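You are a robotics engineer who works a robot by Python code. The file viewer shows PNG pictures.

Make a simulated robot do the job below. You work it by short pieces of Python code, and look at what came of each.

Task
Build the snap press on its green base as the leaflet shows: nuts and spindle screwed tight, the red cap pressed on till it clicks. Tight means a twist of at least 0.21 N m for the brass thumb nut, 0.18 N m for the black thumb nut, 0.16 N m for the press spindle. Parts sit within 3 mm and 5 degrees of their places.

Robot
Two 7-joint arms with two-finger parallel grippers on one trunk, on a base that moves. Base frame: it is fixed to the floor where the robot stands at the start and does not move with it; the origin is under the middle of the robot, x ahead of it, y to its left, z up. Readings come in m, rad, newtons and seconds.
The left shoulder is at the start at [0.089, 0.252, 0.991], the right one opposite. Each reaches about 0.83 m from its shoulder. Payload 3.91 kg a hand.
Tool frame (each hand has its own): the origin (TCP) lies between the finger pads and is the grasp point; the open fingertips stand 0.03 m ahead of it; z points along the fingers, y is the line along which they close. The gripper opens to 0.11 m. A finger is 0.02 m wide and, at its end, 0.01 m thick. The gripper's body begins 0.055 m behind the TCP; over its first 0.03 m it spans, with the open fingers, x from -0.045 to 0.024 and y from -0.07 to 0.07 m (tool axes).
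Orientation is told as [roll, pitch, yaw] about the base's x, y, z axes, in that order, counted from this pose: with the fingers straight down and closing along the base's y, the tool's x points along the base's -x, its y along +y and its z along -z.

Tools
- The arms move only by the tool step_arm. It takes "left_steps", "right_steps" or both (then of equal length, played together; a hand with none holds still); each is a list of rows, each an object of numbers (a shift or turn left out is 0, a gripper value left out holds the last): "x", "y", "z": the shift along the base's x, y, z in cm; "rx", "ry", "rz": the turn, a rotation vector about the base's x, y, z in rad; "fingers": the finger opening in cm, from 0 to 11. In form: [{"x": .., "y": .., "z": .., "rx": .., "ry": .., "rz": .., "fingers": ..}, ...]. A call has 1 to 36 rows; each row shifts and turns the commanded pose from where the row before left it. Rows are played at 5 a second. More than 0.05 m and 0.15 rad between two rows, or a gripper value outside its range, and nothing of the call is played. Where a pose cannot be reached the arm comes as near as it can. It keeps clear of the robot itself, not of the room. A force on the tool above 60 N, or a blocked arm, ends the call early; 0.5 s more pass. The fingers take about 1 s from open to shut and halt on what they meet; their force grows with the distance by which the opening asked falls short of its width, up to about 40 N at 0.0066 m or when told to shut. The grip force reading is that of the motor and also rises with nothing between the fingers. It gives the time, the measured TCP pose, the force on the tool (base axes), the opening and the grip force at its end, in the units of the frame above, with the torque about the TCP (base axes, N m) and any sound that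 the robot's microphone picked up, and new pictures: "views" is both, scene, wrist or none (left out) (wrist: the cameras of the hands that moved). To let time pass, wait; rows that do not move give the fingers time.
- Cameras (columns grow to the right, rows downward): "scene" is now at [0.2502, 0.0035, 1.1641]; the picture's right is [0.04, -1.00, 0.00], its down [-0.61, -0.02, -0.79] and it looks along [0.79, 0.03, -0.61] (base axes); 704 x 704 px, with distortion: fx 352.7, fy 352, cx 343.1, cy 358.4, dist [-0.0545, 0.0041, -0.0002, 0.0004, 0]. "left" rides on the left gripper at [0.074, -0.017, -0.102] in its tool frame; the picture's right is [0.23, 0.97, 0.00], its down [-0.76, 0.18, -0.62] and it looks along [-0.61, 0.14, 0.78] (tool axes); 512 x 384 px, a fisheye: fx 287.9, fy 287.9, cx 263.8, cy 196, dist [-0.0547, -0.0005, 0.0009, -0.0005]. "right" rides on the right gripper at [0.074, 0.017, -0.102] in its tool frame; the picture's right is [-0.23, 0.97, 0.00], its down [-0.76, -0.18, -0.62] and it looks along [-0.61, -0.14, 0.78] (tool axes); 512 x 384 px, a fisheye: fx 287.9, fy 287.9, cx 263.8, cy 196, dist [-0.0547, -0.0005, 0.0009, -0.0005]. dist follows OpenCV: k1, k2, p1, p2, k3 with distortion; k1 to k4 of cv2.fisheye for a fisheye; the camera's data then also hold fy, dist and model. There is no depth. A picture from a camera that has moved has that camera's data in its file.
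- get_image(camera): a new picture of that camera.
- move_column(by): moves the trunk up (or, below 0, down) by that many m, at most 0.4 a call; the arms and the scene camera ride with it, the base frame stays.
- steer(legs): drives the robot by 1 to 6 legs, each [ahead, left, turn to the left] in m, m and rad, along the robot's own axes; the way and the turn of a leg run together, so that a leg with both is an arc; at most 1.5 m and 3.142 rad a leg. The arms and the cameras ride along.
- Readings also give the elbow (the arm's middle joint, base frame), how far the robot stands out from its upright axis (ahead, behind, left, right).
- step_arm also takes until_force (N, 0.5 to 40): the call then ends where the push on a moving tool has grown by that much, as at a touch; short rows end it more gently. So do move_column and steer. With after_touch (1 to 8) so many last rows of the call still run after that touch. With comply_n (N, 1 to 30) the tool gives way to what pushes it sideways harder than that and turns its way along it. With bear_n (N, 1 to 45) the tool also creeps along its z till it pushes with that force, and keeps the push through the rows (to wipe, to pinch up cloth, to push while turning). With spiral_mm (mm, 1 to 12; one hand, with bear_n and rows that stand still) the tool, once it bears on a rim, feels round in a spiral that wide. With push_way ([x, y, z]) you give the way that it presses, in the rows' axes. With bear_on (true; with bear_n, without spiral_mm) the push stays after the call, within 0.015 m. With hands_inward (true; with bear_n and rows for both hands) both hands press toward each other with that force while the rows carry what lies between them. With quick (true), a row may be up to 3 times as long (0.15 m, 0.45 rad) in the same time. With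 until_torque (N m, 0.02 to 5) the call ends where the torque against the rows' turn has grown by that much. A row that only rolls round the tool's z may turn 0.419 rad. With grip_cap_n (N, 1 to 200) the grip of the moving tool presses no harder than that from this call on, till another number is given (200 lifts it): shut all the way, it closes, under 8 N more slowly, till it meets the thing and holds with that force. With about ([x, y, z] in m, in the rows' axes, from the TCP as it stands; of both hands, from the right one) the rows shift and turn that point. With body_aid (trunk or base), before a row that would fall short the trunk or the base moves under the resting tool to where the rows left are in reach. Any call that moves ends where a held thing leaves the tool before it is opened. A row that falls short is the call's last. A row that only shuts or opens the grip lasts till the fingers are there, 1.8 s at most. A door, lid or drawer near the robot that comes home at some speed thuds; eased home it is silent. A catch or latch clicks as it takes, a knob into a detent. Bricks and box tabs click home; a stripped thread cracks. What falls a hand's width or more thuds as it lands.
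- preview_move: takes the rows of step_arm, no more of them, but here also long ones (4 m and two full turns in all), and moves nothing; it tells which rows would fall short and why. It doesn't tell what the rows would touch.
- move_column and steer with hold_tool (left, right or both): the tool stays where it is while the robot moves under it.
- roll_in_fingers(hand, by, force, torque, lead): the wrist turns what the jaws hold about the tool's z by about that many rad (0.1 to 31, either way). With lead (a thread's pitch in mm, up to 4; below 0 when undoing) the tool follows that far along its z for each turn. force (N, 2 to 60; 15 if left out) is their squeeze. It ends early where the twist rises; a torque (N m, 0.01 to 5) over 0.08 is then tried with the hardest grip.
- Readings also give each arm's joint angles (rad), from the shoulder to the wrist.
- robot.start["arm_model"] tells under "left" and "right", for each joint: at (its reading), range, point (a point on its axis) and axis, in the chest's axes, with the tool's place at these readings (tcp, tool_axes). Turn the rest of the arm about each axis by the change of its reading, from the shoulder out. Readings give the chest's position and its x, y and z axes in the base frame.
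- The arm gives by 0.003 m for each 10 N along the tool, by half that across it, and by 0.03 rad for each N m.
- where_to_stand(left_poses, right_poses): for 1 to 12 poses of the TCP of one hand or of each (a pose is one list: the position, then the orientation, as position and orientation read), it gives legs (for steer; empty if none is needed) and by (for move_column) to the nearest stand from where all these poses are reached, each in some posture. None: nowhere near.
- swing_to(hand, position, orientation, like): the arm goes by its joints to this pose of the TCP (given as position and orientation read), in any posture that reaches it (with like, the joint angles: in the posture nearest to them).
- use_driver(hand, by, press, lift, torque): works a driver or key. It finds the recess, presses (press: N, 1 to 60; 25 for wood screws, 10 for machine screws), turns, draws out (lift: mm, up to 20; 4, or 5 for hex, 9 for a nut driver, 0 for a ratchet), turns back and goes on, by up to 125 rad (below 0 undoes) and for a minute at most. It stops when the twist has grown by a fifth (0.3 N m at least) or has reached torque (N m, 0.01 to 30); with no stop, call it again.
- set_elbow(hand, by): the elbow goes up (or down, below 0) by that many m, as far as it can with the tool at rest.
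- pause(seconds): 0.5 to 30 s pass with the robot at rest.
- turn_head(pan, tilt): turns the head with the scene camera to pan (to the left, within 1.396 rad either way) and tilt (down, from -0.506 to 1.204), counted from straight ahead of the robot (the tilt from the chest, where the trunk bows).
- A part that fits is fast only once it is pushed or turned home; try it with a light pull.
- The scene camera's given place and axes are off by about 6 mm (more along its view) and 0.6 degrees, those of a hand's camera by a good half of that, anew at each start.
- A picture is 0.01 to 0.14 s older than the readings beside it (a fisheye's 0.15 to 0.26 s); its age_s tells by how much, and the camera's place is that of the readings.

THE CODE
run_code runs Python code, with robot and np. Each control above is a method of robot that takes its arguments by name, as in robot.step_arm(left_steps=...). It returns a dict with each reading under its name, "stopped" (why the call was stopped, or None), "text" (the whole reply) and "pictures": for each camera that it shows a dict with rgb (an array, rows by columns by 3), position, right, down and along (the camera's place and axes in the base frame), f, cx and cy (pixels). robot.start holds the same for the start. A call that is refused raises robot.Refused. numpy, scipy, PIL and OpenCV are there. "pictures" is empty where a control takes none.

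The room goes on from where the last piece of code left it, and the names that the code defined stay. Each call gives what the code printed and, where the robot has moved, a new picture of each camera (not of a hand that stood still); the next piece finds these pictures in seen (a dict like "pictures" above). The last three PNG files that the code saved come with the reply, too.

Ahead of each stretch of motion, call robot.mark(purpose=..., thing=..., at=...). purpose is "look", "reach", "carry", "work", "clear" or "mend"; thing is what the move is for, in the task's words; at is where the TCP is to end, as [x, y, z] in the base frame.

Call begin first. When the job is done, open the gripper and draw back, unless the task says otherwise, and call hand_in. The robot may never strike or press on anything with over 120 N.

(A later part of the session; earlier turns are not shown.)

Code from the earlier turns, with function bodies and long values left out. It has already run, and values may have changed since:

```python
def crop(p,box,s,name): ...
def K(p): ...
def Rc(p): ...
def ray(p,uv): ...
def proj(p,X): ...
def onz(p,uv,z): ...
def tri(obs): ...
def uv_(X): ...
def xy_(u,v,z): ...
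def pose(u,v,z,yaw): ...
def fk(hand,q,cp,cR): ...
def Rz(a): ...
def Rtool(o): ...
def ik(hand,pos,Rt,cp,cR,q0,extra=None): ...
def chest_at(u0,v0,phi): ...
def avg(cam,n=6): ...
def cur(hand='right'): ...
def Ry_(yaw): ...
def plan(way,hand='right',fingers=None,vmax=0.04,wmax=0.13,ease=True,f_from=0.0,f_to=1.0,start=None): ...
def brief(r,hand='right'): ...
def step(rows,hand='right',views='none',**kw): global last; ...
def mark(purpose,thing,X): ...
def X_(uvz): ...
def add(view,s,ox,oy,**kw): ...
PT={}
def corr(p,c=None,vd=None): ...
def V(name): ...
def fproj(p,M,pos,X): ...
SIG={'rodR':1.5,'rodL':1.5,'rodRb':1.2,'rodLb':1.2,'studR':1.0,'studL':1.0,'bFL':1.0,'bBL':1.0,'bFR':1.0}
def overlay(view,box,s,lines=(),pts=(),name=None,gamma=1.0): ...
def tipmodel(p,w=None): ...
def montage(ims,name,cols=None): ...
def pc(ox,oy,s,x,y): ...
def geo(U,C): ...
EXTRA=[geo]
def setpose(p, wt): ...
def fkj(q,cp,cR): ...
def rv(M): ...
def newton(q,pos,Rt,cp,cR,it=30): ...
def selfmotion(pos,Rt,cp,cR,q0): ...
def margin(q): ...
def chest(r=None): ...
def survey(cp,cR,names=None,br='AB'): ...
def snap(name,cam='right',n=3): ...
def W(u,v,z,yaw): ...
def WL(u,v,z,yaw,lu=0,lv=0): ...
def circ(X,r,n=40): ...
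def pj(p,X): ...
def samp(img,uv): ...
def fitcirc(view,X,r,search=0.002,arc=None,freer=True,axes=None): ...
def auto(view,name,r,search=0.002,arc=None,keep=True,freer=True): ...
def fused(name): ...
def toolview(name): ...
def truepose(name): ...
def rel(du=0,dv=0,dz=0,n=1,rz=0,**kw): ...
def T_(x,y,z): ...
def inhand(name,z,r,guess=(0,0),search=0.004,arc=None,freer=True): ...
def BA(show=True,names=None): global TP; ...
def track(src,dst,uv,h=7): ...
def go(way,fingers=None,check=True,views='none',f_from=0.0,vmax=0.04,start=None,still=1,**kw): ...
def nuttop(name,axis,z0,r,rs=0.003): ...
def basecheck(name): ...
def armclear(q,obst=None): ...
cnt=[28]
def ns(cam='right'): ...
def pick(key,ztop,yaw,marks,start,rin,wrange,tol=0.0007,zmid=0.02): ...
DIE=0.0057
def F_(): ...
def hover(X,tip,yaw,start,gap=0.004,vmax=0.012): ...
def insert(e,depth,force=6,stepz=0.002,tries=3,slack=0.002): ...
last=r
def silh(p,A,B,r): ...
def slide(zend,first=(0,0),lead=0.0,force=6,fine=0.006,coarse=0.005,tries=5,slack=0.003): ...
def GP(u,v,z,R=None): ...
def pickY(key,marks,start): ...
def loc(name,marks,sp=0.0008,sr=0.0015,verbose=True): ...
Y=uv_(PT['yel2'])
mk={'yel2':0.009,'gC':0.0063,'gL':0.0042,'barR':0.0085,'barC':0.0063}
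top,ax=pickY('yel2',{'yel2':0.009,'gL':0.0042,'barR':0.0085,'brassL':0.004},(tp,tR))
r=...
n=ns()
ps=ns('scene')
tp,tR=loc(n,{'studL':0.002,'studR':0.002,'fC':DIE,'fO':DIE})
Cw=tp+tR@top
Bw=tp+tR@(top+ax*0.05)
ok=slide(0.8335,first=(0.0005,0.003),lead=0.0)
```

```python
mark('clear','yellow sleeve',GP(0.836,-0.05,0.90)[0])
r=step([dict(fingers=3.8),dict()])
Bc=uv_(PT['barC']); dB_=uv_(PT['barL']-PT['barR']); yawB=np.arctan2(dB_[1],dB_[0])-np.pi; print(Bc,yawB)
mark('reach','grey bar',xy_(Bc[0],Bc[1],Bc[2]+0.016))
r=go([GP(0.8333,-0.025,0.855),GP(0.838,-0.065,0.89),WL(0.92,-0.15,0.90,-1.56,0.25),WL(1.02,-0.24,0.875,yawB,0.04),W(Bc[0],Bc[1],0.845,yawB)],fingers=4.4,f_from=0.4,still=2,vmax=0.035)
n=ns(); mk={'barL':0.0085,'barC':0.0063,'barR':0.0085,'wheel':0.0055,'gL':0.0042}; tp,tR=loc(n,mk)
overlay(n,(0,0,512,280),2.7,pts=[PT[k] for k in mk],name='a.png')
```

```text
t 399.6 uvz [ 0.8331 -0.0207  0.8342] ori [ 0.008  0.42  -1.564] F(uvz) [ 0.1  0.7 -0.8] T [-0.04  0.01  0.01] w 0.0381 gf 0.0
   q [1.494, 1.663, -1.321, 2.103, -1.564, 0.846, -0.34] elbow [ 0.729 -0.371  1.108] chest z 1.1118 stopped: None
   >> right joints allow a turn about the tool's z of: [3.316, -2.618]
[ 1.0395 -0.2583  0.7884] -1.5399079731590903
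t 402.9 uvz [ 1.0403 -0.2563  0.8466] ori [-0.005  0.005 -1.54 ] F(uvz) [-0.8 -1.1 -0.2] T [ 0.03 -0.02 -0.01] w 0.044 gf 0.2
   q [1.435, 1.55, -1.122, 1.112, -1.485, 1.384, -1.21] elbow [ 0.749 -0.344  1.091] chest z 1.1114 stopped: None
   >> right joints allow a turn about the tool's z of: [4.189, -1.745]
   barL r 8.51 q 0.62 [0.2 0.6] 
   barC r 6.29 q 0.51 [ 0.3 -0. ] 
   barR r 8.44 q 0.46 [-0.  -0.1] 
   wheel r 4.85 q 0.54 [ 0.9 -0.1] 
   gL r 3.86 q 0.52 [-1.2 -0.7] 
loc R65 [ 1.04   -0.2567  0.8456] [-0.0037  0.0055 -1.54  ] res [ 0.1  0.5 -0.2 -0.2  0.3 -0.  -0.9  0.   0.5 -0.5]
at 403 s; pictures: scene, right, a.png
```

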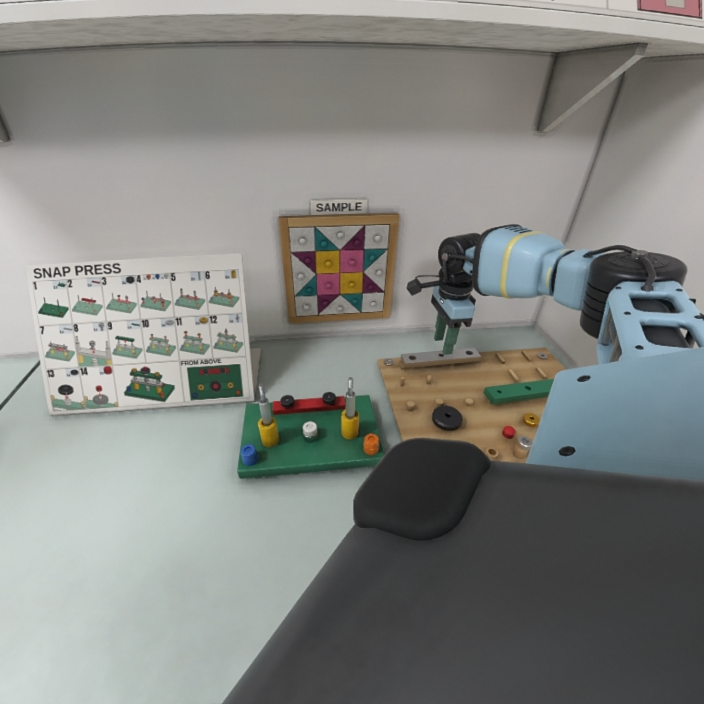

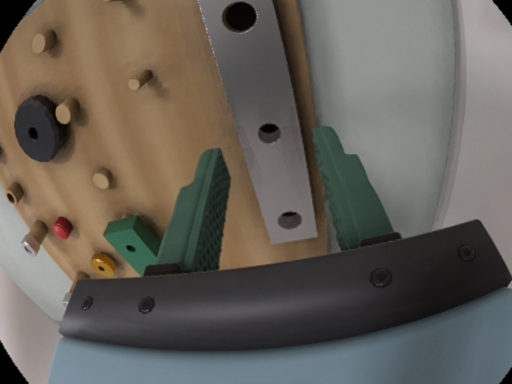

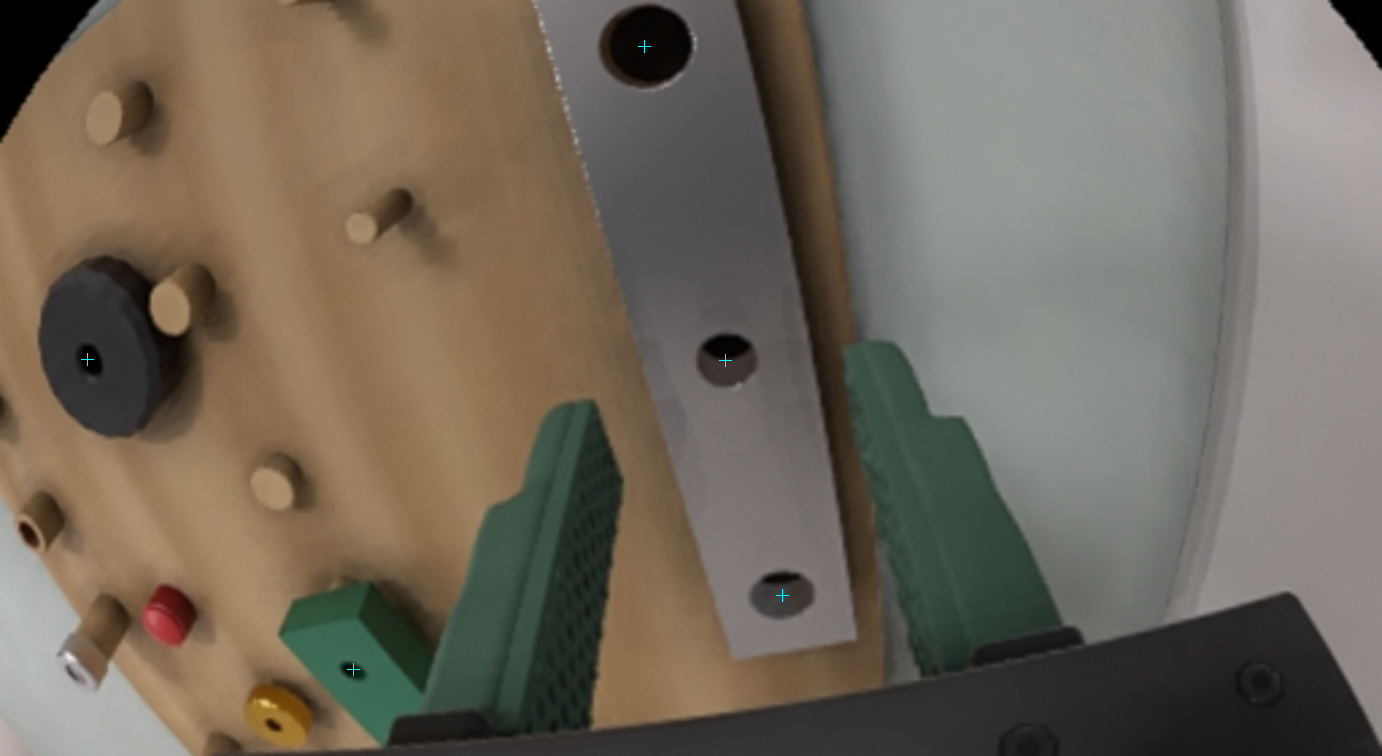

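```python
for k in('barL','barC','barR'): auto(n,k,mk[k])
C=pick('barC',0.016,yawB,{'barC':0.0063,'barR':0.0085,'barL':0.0085,'wheel':0.0052,'gL':0.0042},(tp,tR),0.0063,(.032,.038),tol=0.0012)
nG='R%d'%cnt[0]
HLb=inhand(nG,C[2],0.0085,(C[0]+0.07,0),0.003); HRb=inhand(nG,C[2],0.0085,(C[0]-0.07,0),0.003)
overlay(toolview(nG),(150,0,400,280),4,lines=[circ(C,.0063),circ(HLb,.0085),circ(HRb,.0085)],name='a.png')
```

```text
R65 barL [ 1.0376 -0.1882  0.7884] r 8.49 mm q 0.62 shift [0.  0.3]
R65 barC [ 1.0396 -0.2585  0.7884] r 6.27 mm q 0.51 shift [ 0.1 -0.1]
R65 barR [ 1.0417 -0.3285  0.7885] r 8.41 mm q 0.46 shift [-0.2 -0. ]
t 405.1 uvz [ 1.039  -0.2609  0.8055] ori [-0.002 -0.004 -1.543] F(uvz) [-0.2  0.3 -0.7] T [-0.03 -0.01 -0.01] w 0.044 gf 0.1
   q [1.368, 1.51, -1.159, 1.061, -1.456, 1.288, -1.234] elbow [ 0.753 -0.335  1.079] chest z 1.1114 stopped: None
   >> right joints allow a turn about the tool's z of: [4.189, -1.745]
   barC r 6.44 q 0.45 [-0.8 -1.5] 
   barR r 7.80 q 0.26 [-1.2 -0.6] 
   barL r 8.71 q 0.49 [-0.6 -0.6] 
   wheel out of view
   gL out of view
loc R66 [ 1.0405 -0.2602  0.8051] [-0.0023 -0.0039 -1.5415] res [-0.3 -0.9  0.7  0.6 -0.1  0.3]
trim [-0.9  1.9 -0.6]
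t 406.2 uvz [ 1.0391 -0.2577  0.8043] ori [ 0.004 -0.005 -1.543] F(uvz) [-0.4  1.8  0.5] T [-0.04 -0.01 -0.02] w 0.036 gf 39.9
   q [1.363, 1.517, -1.161, 1.082, -1.457, 1.278, -1.216] elbow [ 0.752 -0.338  1.08 ] chest z 1.1114 stopped: None
   >> right joints allow a turn about the tool's z of: [4.189, -1.745]
   barR r 5.45 q 0.21 [-1.4  2.4] DROPPED
   barL r 8.65 q 0.55 [-0.8 -0.5] 
   wheel out of view
   gL out of view
loc R67 [ 1.0397 -0.2571  0.8047] [ 0.0037 -0.0048 -1.5425] res [ 0.1 -0.1]
in hand [-1.92 -0.3  16.24] r 6.38 q 0.43
in hand [68.66 -0.34 16.24] r 8.65 q 0.54
in hand [-69.64  -0.58  16.24] r 6.80 q 0.21
at 406 s; pictures: scene, right, a.png
```

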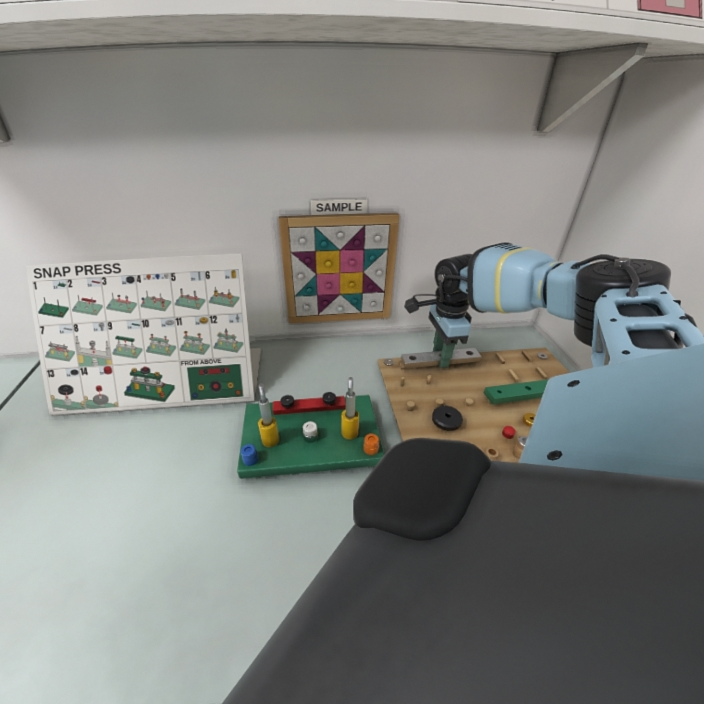

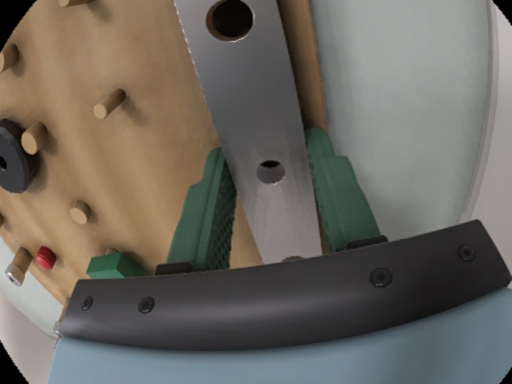

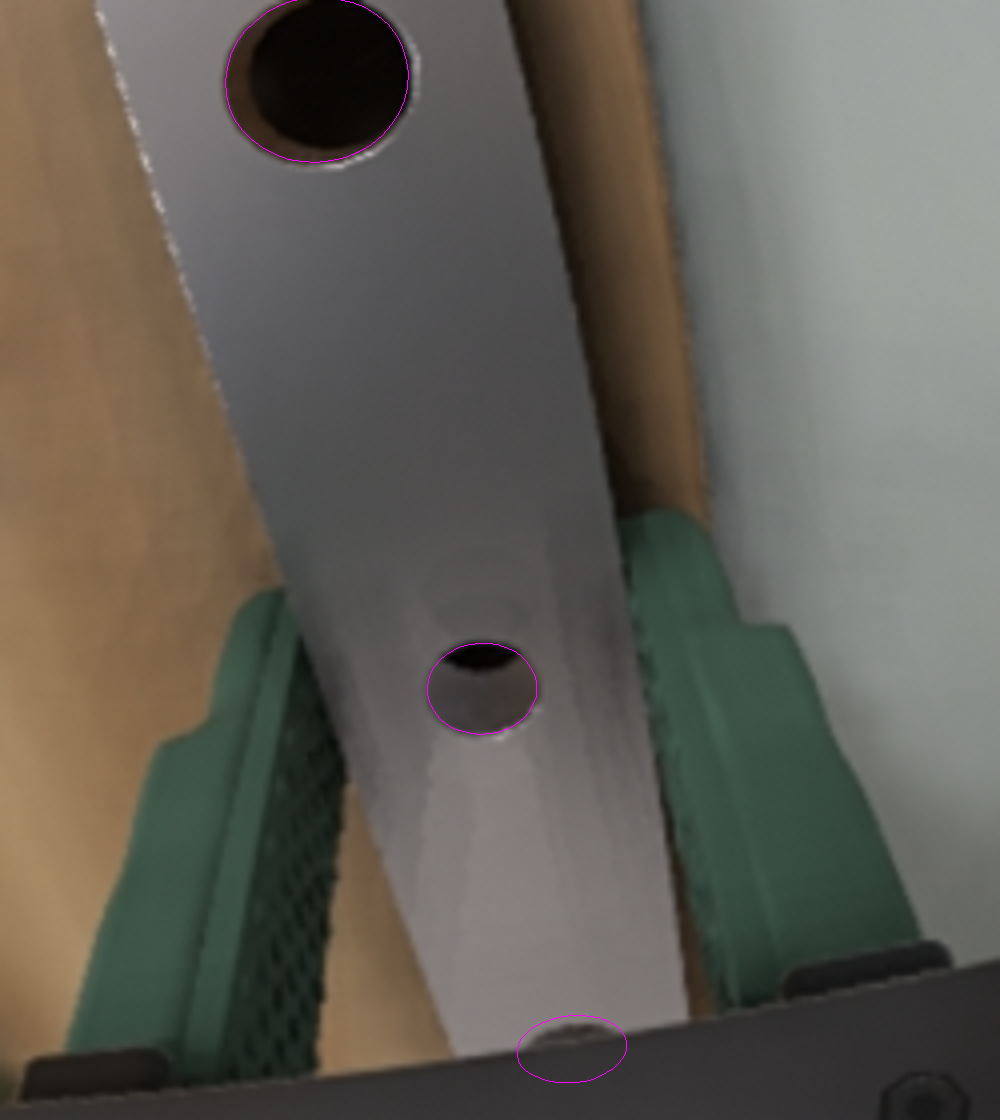

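```python
CB=np.array([-.0014,-.0002,.016]); yaw0=-1.5708+0.001
mark('carry','grey bar',xy_(0.8334,0.0563,0.868))
r=go([W(1.0391,-0.2577,0.84,yawB),W(1.01,-0.22,0.91,-1.55),W(0.93,-0.09,0.972,-1.565),W(0.86,0.025,0.983,yaw0),W(0.8334,0.0563,0.968,yaw0)],still=2,vmax=0.035)
print(armclear(r['right_joint angles']))
n=ns(); ps=ns('scene'); tp,tR=loc(n,{'studL':0.002,'fB':DIE})
HLb=inhand(n,0.016,0.0085,(0.0686,0),0.002);C=inhand(n,0.016,0.0063,(-0.0016,0),0.002)
def barpts(tp,tR,CB,dz=0): return [tp+tR@(CB+[s*0.07,0,dz]) for s in(1,0,-1)]
H=barpts(tp,tR,CB); print([uv_(h) for h in H])
montage([overlay(n,(150,0,400,200),3.5,lines=[circ(H[0],.0085),circ(PT['rodL'],.003)],pts=[PT['studL'],PT['fB']]),overlay(ps,(230,340,380,420),6,lines=[circ(H[0],.0085),circ(H[2],.0085),circ(H[0]-[0,0,.019],.0085),circ(H[2]-[0,0,.019],.0085)],pts=[PT['rodL'],PT['rodR']])],'a.png')
```

```text
t 409.9 uvz [0.8333 0.0557 0.9685] ori [-0.004  0.001 -1.569] F(uvz) [ 0.3 -0.8 -2.7] T [ 0.01 -0.01 -0.02] w 0.036 gf 39.9
   q [1.747, 1.176, -0.981, 1.93, -1.593, 1.873, -0.017] elbow [ 0.799 -0.237  1.064] chest z 1.112 stopped: None
   >> right joints allow a turn about the tool's z of: [2.967, -2.967]
({'rodR': np.float64(0.149), 'rodL': np.float64(0.195), 'tube1': np.float64(0.206), 'yel1': np.float64(0.186), 'spT': np.float64(0.209)}, np.float64(0.281))
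   studL r 1.95 q 0.53 [0.2 0.9] 
   fB out of view
loc R68 [0.8338 0.0545 0.9679] [-0.0042 -0.0003 -1.5691] res [-0.   0.2]
in hand [68.84 -0.2  16.  ] r 8.76 q 0.35
in hand [-1.43 -0.23 16.  ] r 6.41 q 0.30
[array([0.8334, 0.1231, 0.9519]), array([0.8335, 0.0531, 0.9519]), array([ 0.8337, -0.0169,  0.9519])]
at 410 s; pictures: scene, right, a.png
```

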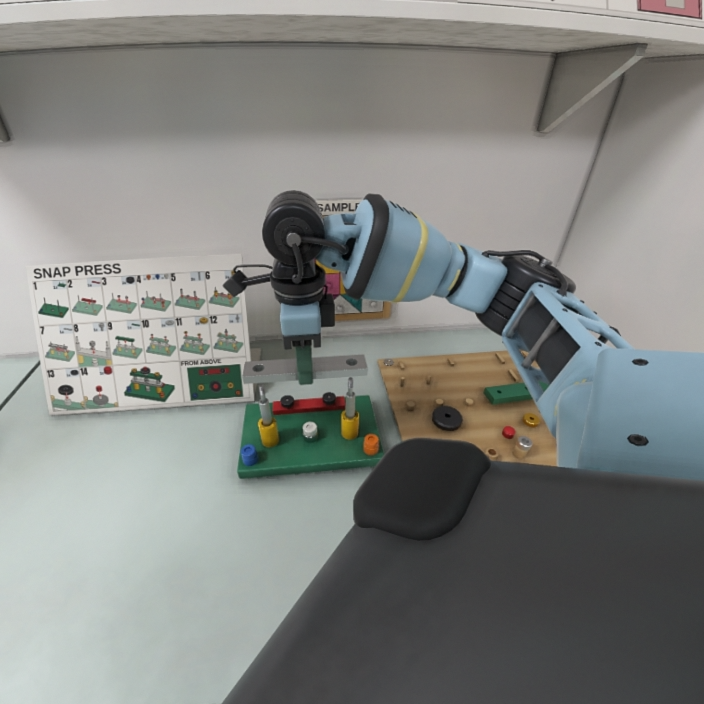

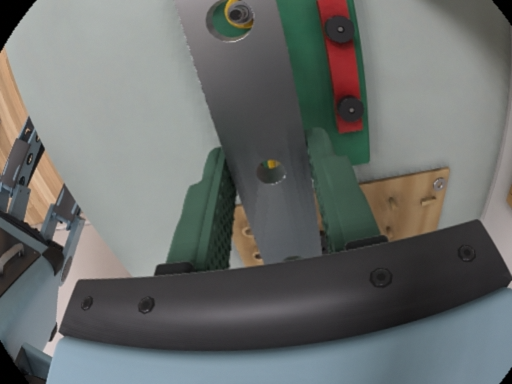

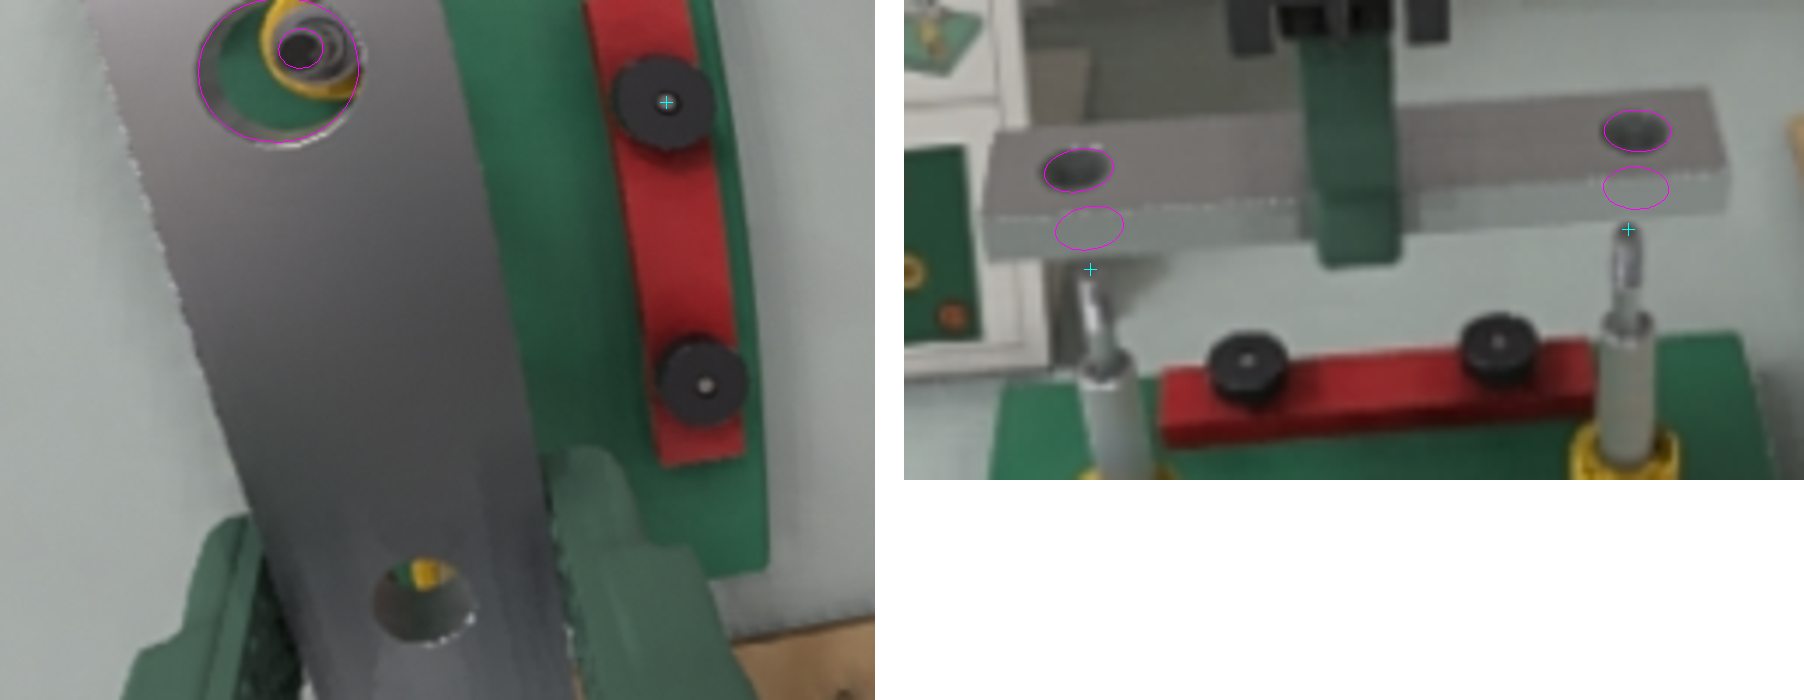

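```python
r=step(rel(-0.0001,0.0016,-0.003)+rel(dz=-0.043,n=9)+[dict()],until_force=6)
n=ns(); tp,tR=loc(n,{'studL':0.002,'studR':0.002,'rodL':0.003})
H=barpts(tp,tR,CB); print([uv_(h) for h in H], uv_(PT['rodL']),uv_(PT['rodR']))
overlay(n,(150,0,400,200),5,lines=[circ(H[0],.0085),circ(PT['rodL'],.003)],pts=[PT['studL'],PT['studR']],name='a.png')
```

```text
t 412.3 uvz [0.8333 0.0574 0.921 ] ori [-0.004 -0.001 -1.569] F(uvz) [-0.4 -0.2 -2.4] T [0. 0. 0.] w 0.036 gf 40.0
   q [1.655, 1.182, -1.014, 1.939, -1.663, 1.77, -0.028] elbow [ 0.793 -0.24   1.055] chest z 1.1119 stopped: None
   >> right joints allow a turn about the tool's z of: [2.967, -2.967]
   studL r 1.94 q 0.55 [ 0.  -0.1] 
   studR r 1.93 q 0.51 [-0.2  0.1] 
   rodL r 3.41 q 0.33 [ 0.3 -0.3] 
loc R70 [0.8335 0.0575 0.921 ] [-0.0046 -0.0008 -1.5685] res [ 0.   0.1  0.2  0.  -0.1 -0.1]
[array([0.8331, 0.1261, 0.905 ]), array([0.8332, 0.0561, 0.905 ]), array([ 0.8334, -0.0139,  0.9051])] [0.8332 0.1248 0.919 ] [ 0.8335 -0.0151  0.9189]
at 412 s; pictures: scene, right, a.png
```

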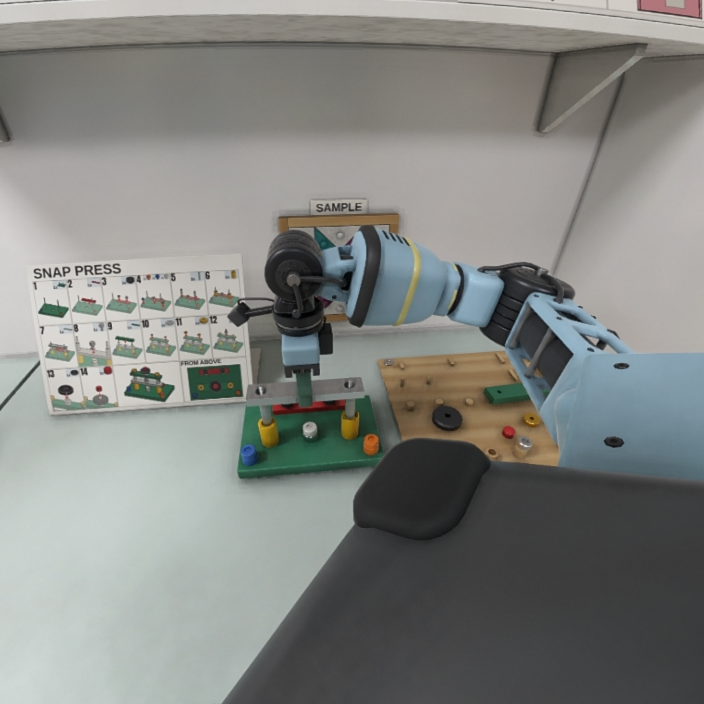

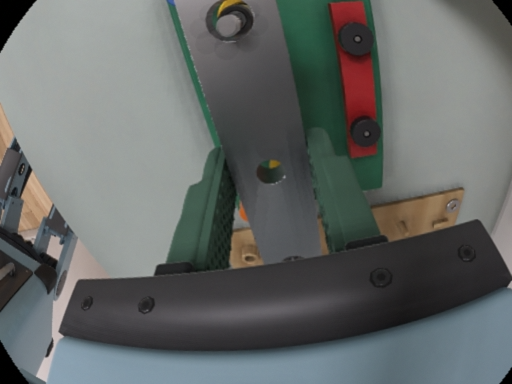

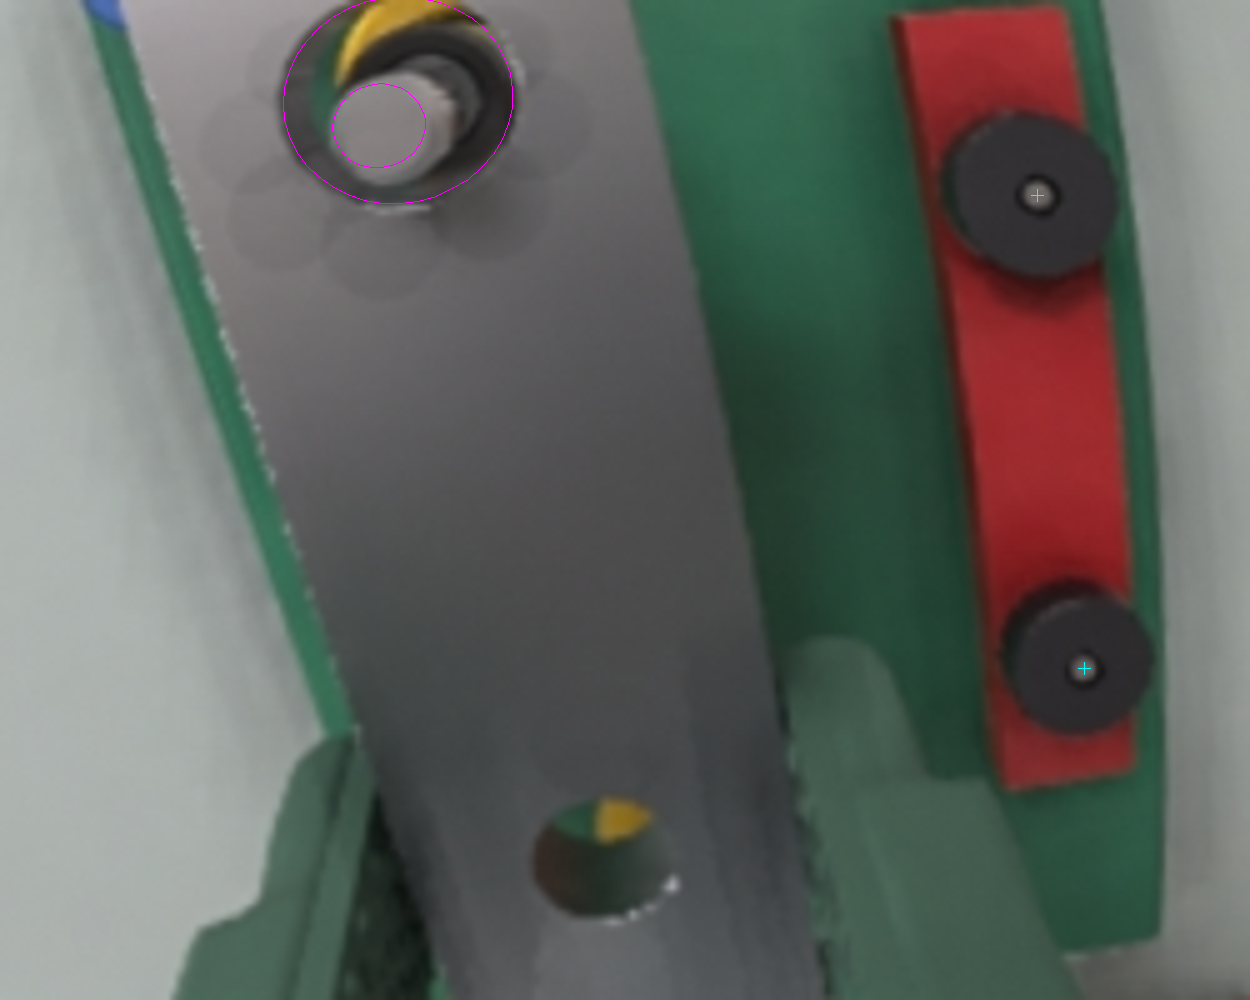

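```python
ok=slide(0.8665,first=(0.0001,-0.0010),lead=0.012,force=7); print(ok,armclear(last['right_joint angles']))
```

```text
t 414.0 uvz [0.8336 0.0573 0.9145] ori [-0.001 -0.002 -1.571] F(uvz) [-1.3 -0.5 -1.2] T [-0.   -0.02 -0.02] w 0.036 gf 39.8
   q [1.639, 1.187, -1.018, 1.943, -1.676, 1.754, -0.031] elbow [ 0.796 -0.245  1.049] chest z 1.1119 stopped: stopped in row 6 (right hand): the force on the tool changed by as much as was asked; the commanded pose now lies on the row's line, as far along as the tool got
   >> right joints allow a turn about the tool's z of: [2.967, -2.967]
   >> stopped in row 6 (right hand): the force on the tool changed by as much as was asked; the commanded pose now lies on the row's line, as far along as the tool got
   above the seat by 48.0 mm
False ({'rodR': np.float64(0.107), 'rodL': np.float64(0.143), 'tube1': np.float64(0.198), 'yel1': np.float64(0.172), 'spT': np.float64(0.193)}, np.float64(0.275))
at 414 s; pictures: scene, right
```

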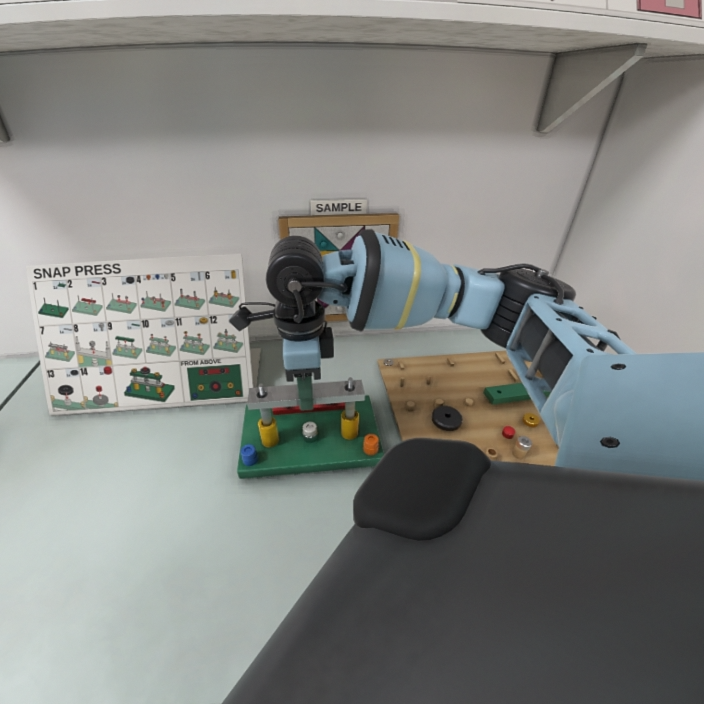

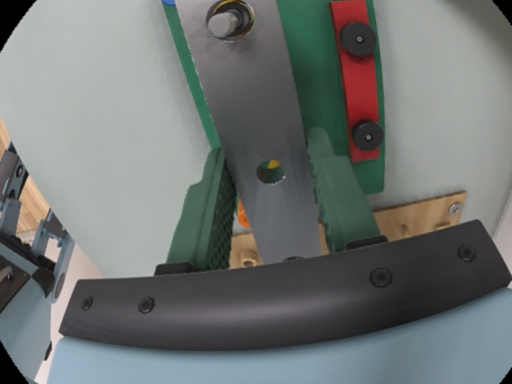

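```python
n=ns(); ps=ns('scene'); tp,tR=loc(n,{'studL':0.002,'studR':0.002,'rodL':0.003})
HLb=inhand(n,0.016,0.0085,(0.0686,0),0.002);C=inhand(n,0.016,0.0063,(-0.0016,0),0.002)
H=barpts(tp,tR,CB); print([uv_(h) for h in H], uv_(PT['rodL']),uv_(PT['rodR']))
TL=PT['rodL']*[1,1,0]+[0,0,.885];TR=PT['rodR']*[1,1,0]+[0,0,.885]
montage([overlay(n,(195,0,275,60),10,lines=[circ(H[0],.0085),circ(H[0]-[0,0,.016],.0085),circ(TL,.007)],gamma=0.6),overlay(ps,(235,365,385,435),6,lines=[circ(H[0],.0085),circ(H[2],.0085)],pts=[PT['rodL'],PT['rodR']])],'a.png')
```

```text
studL r 2.03 q 0.51 [-0.1  0.7] 
   studR r 2.00 q 0.52 [-0.4  0. ] 
   rodL r 3.37 q 0.32 [-0.6  1.2] 
loc R71 [0.8341 0.0564 0.913 ] [-0.0021 -0.0014 -1.5693] res [-0.2 -0.1  0.1 -0.5  0.1  0.3]
in hand [67.82  0.05 16.  ] r 7.90 q 0.36
in hand [-1.56 -0.42 16.  ] r 6.35 q 0.35
[array([0.8338, 0.125 , 0.8969]), array([0.8339, 0.055 , 0.897 ]), array([ 0.834 , -0.015 ,  0.8971])] [0.8332 0.1248 0.919 ] [ 0.8335 -0.0151  0.9189]
at 414 s; pictures: a.png
```

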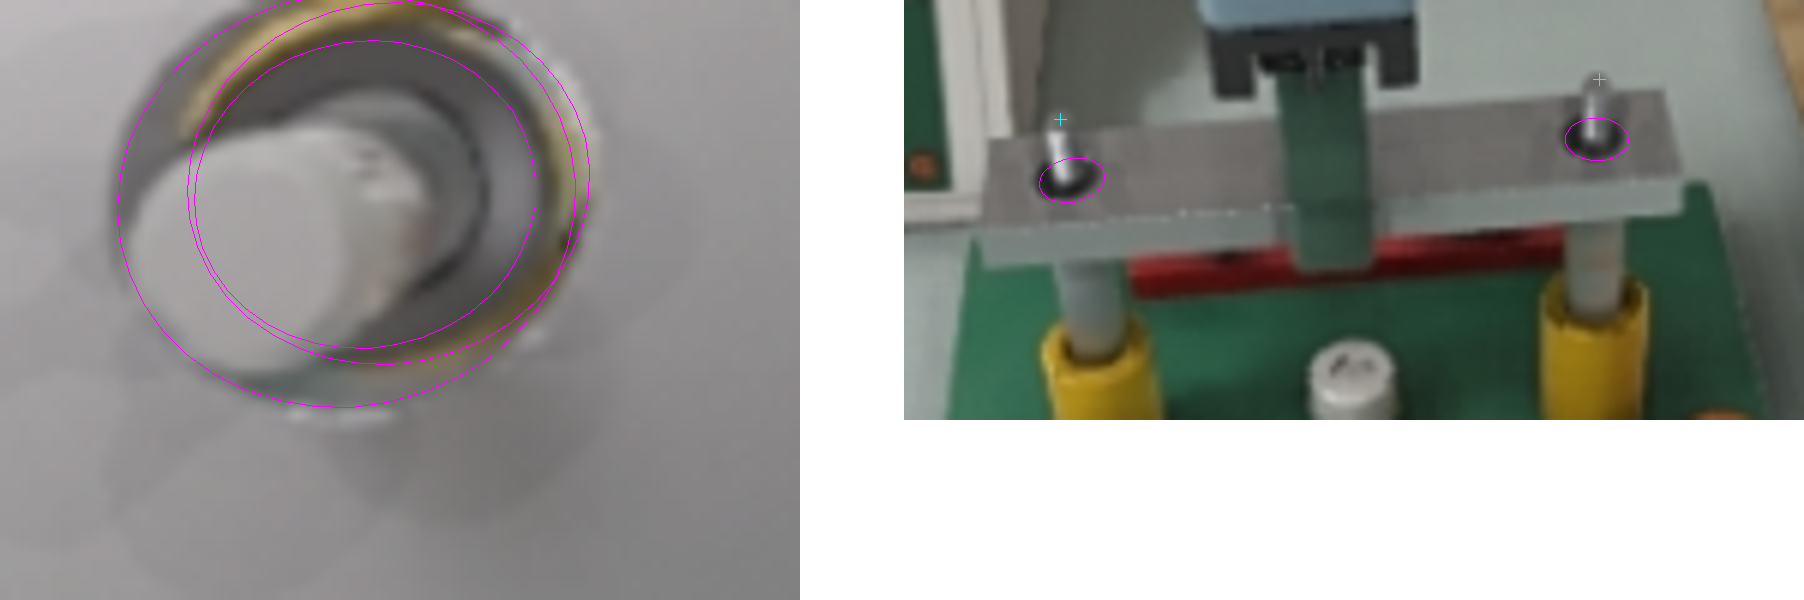

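```python
ok=slide(0.8665,first=(-0.0005,-0.0004),lead=0.008,force=9); print(ok,armclear(last['right_joint angles']))
```

```text
t 417.2 uvz [0.8324 0.0564 0.8653] ori [ 0.     0.002 -1.568] F(uvz) [0.4 0.6 1.6] T [ 0.   -0.05  0.  ] w 0.036 gf 40.0
   q [1.541, 1.19, -1.054, 1.939, -1.751, 1.641, -0.044] elbow [ 0.791 -0.249  1.037] chest z 1.112 stopped: None
   >> right joints allow a turn about the tool's z of: [2.967, -2.967]
   above the seat by -1.2 mm
True ({'rodR': np.float64(0.068), 'rodL': np.float64(0.098), 'tube1': np.float64(0.179), 'yel1': np.float64(0.159), 'spT': np.float64(0.179)}, np.float64(0.27))
at 417 s; pictures: scene, right
```

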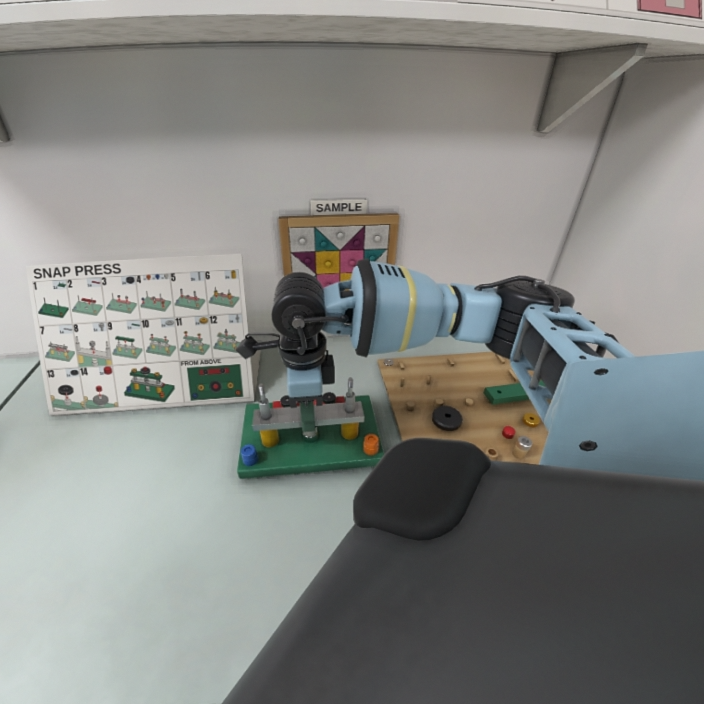

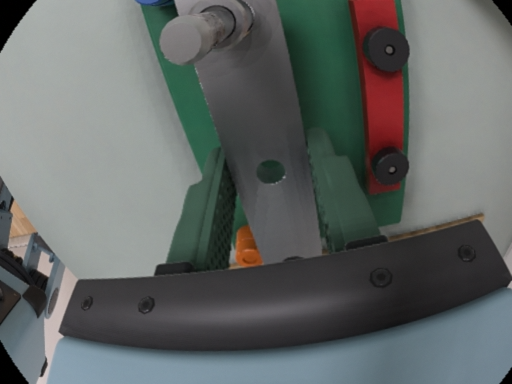

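```python
n=ns(); tp,tR=loc(n,{'studL':0.002,'studR':0.002,'rodL':0.003}); PT['ramC']=tp+tR@CB; print(uv_(PT['ramC']))
mark('clear','grey bar',xy_(0.8324,0.056,0.91))
r=step([dict(fingers=4.5),dict()])
S=uv_(PT['dS'])
mark('reach','steel punch',xy_(S[0],S[1],S[2]+0.021))
rows=plan([W(0.8324,0.0564,0.90,-1.571),W(0.825,0.04,0.945,-1.571),W(0.80,-0.06,0.958,-1.571),W(0.78,-0.24,0.90,-1.571),W(S[0],S[1],0.85,-1.571)],vmax=0.035)+[dict(),dict()]
rows[6]['fingers']=3.6
t=robot.preview_move(right_steps=rows)['text']; print(t)
if 'every row' in t:
    r=step(rows); print(armclear(r['right_joint angles']))
    n=ns(); mk={'dS':DIE,'brassL':0.004,'gL':0.0042,'gC':0.0063,'spT':0.0035}; tp,tR=loc(n,mk)
    overlay(n,(0,0,512,280),2.7,pts=[PT[k] for k in mk],name='a.png')
```

```text
studL r 2.06 q 0.55 [1.  0.6] 
   studR r 2.07 q 0.52 [0.6 0.4] 
   rodL r 3.04 q 0.27 [ 0.1 -0.2] 
loc R73 [0.8325 0.0562 0.8645] [-0.0006  0.0001 -1.5692] res [-0.6  0.9 -0.   0.5  0.  -0.3]
[0.8323 0.0549 0.8485]
t 418.4 uvz [0.8326 0.0563 0.8653] ori [ 0.     0.002 -1.568] F(uvz) [0.8 0.3 0.7] T [ 0.02  0.01 -0.03] w 0.0446 gf 0.0
   q [1.541, 1.19, -1.054, 1.939, -1.751, 1.642, -0.044] elbow [ 0.791 -0.249  1.037] chest z 1.112 stopped: None
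   >> right joints allow a turn about the tool's z of: [2.967, -2.967]
every row is in reach
t 422.1 uvz [ 0.7649 -0.3127  0.846 ] ori [-0.008  0.005 -1.57 ] F(uvz) [ 0.7 -0.2  0.2] T [-0.01  0.01  0.02] w 0.0357 gf 0.2
   q [1.602, 2.339, -1.658, 2.227, -1.557, 1.021, -0.866] elbow [ 0.546 -0.463  1.198] chest z 1.1109 stopped: None
   >> right joints allow a turn about the tool's z of: [3.84, -2.094]
({'rodR': np.float64(0.274), 'rodL': np.float64(0.405), 'tube1': np.float64(0.255), 'yel1': np.float64(0.182), 'spT': np.float64(0.157)}, np.float64(0.058))
   dS r 6.01 q 0.37 [ 0.9 -0.5] 
   brassL r 3.90 q 0.52 [ 0.5 -0.1] 
   gL r 4.37 q 0.50 [ 4.  -0.3] 
   gC r 5.99 q 0.45 [1.1 0.5] 
   spT out of view
loc R74 [ 0.764  -0.3132  0.8444] [-0.0075  0.0035 -1.5707] res [-0.2 -0.5  1.1  0.1 -2.   0.1  0.5  0.7]
at 422 s; pictures: scene, right, a.png
```

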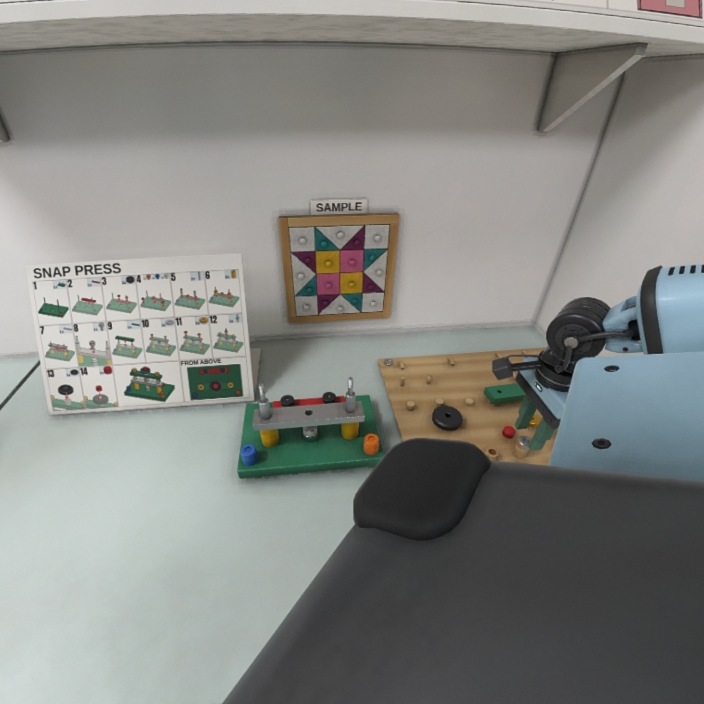

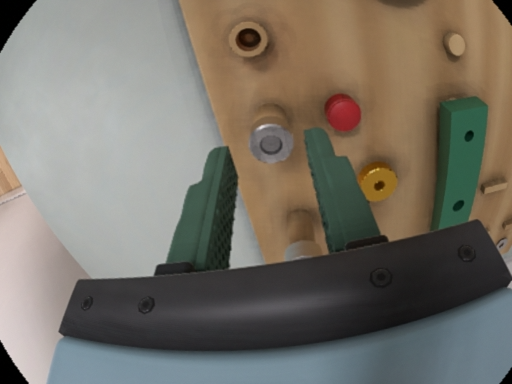

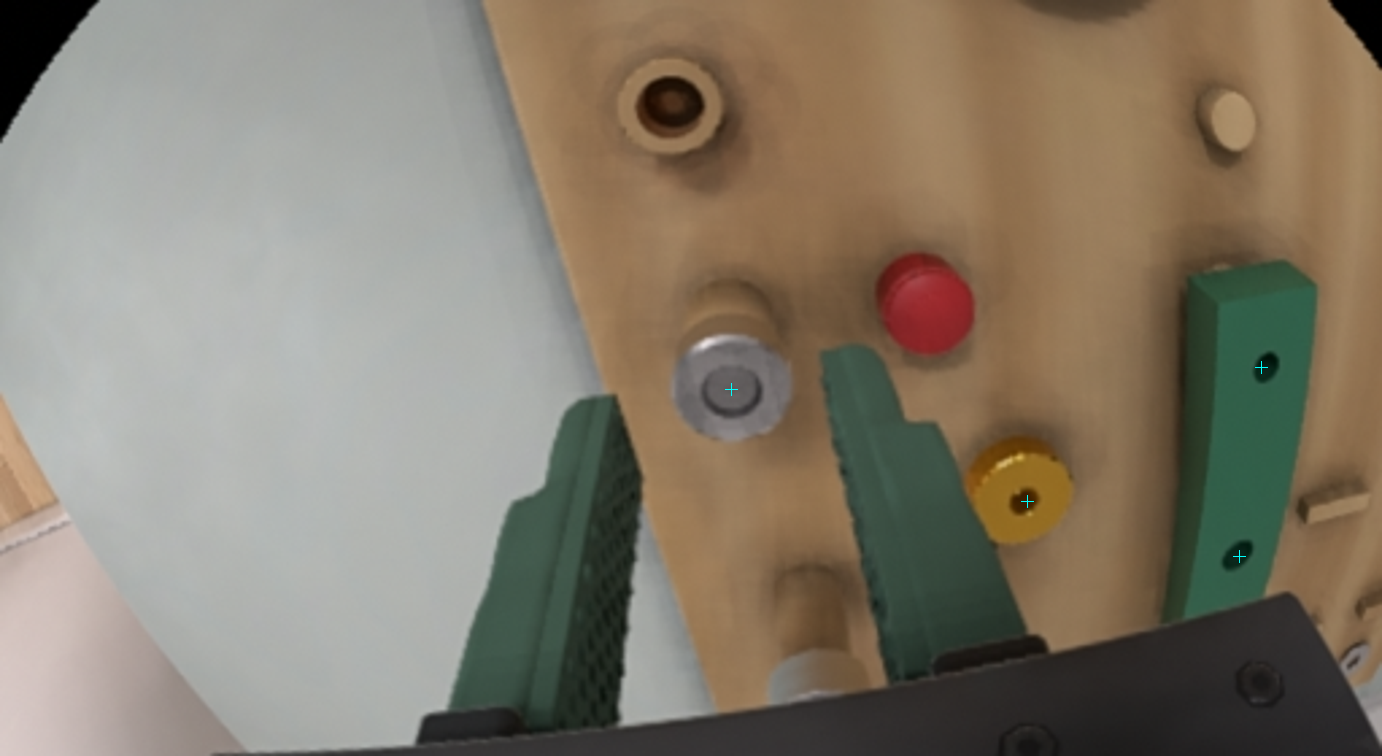

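```python
def geo(U,C):
    e=[(U['sO'][2]-U['sB'][2])/.0003,(U['rodR'][2]-U['rodL'][2])/.0003,(U['rodRb'][2]-U['rodLb'][2])/.0003,(U['studR'][2]-U['studL'][2])/.0003]
    e+=list((U['rodR']-U['rodRb'])[:2]/.0003)+list((U['rodL']-U['rodLb'])[:2]/.0003)+list(((U['rodR']+U['rodL'])/2-U['sC'])[:2]/.0003)
    for a,b in(('bFL','bBL'),('bFL','bFR'),('dW','dB'),('dW','dO'),('brassL','brassR'),('washL','washR'),('nutA','nutB'),('yel1','yel2'),('tube1','tube2'),('barL','barC'),('barR','barC'),('redL','redR')):
        e.append((U[a][2]-U[b][2])/.0003)
    e+=list(((U['gL']+U['gR'])/2-U['gC'])/.0003)
    return np.array(e)
EXTRA[:]=[geo]
add(n,2.7,0,0,gL=(1266,367),gC=(1238,555),brassL=(1024,502),dS=(731,390),cap=(928,311),washR=(1355,658))
SIG[('cap',n)]=0.8;SIG[('washR',n)]=0.8
for k in list(SIG):
    if isinstance(k,tuple) and k[0] in('gL','gR'): SIG[k]=0.6
d=BA(show=['gL','gC','gR','dS','cap','brassL','brassR','washR','washL','spT','rodL','rodR','wheel'])
dG=uv_(PT['gL']-PT['gR']); print(np.linalg.norm(dG),'pitch',np.arcsin(dG[2]/np.linalg.norm(dG)),'yaw',np.arctan2(dG[1],dG[0])-np.pi)
tp,tR=truepose(n); print(uv_(tp))
montage([overlay(n,(420,80,512,240),5,gamma=0.7),overlay('R65',(90,195,180,290),8,gamma=0.7)],'a.png')
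overlay('P6',(515,330,625,385),12,name='b.png',gamma=0.7)
```

```text
scene [ 3.6 -1.7 -3.2 -1.1  8.7  0.7] +- [0.6 0.8 0.8 1.2 1.1 1.1]
right [-3.3 -1.4  9.3  2.   6.7 -1.3] +- [0.1 0.5 0.7 1.1 1.  0.9]
rms {'P1': 0.26, 'P3': 0.5, 'P4': 0.36, 'P6': 0.24, 'R10': 0.17, 'R11': 0.14, 'R12': 0.38, 'R15': 0.44, 'R2': 0.45, 'R21': 0.16, 'R22': 0.25, 'R28': 0.38, 'R3': 0.59, 'R31': 0.36, 'R37': 0.13, 'R45': 0.13, 'R5': 0.46, 'R55': 0.19, 'R6': 0.38, 'R60': 0.22, 'R65': 0.11, 'R7': 0.17, 'R74': 0.49, 'R8': 0.22, 'R9': 0.48, 'S0s': 0.28}
TP [  9.4996  29.2131   0.694   23.0973  25.1359  45.9022 -64.457 ]
rodR    [ 0.8335 -0.0151  0.9191] sd [0.4 0.4 0.9] maxres 1.8 R2
rodL    [0.8332 0.1248 0.9193] sd [0.5 0.4 0.9] maxres 1.0 R5
dS      [ 0.7646 -0.3134  0.804 ] sd [0.3 0.4 0.9] maxres 0.6 R6
cap     [ 0.8114 -0.315   0.7789] sd [0.5 0.5 1. ] maxres 1.3 R74
wheel   [ 0.8589 -0.21    0.7826] sd [0.3 0.3 0.9] maxres 0.7 R6
brassL  [ 0.833  -0.3733  0.7811] sd [0.4 0.4 0.9] maxres 0.4 R28
washL   [ 1.053  -0.1377  0.7681] sd [0.8 0.5 1.2] maxres 0.7 R3
gC      [ 0.9093 -0.4059  0.7872] sd [0.4 0.4 0.9] maxres 0.6 R3
gL      [ 0.9026 -0.3359  0.791 ] sd [0.4 0.4 0.9] maxres 0.6 R3
gR      [ 0.9162 -0.4756  0.7835] sd [0.7 0.7 1.2] maxres 0.8 R5
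brassR  [ 0.7724 -0.5186  0.781 ] sd [0.5 0.6 0.9] maxres 0.5 R22
washR   [ 1.0361 -0.5226  0.7681] sd [1.5 0.9 1.2] maxres 0.5 R74
spT     [ 0.7694 -0.4039  0.8452] sd [0.6 0.5 1.1] maxres 1.8 R3
0.1405611547963017 pitch 0.05331609747645563 yaw -1.4741722920813618
[ 0.7644 -0.3126  0.8452]
at 422 s; pictures: a.png, b.png
```

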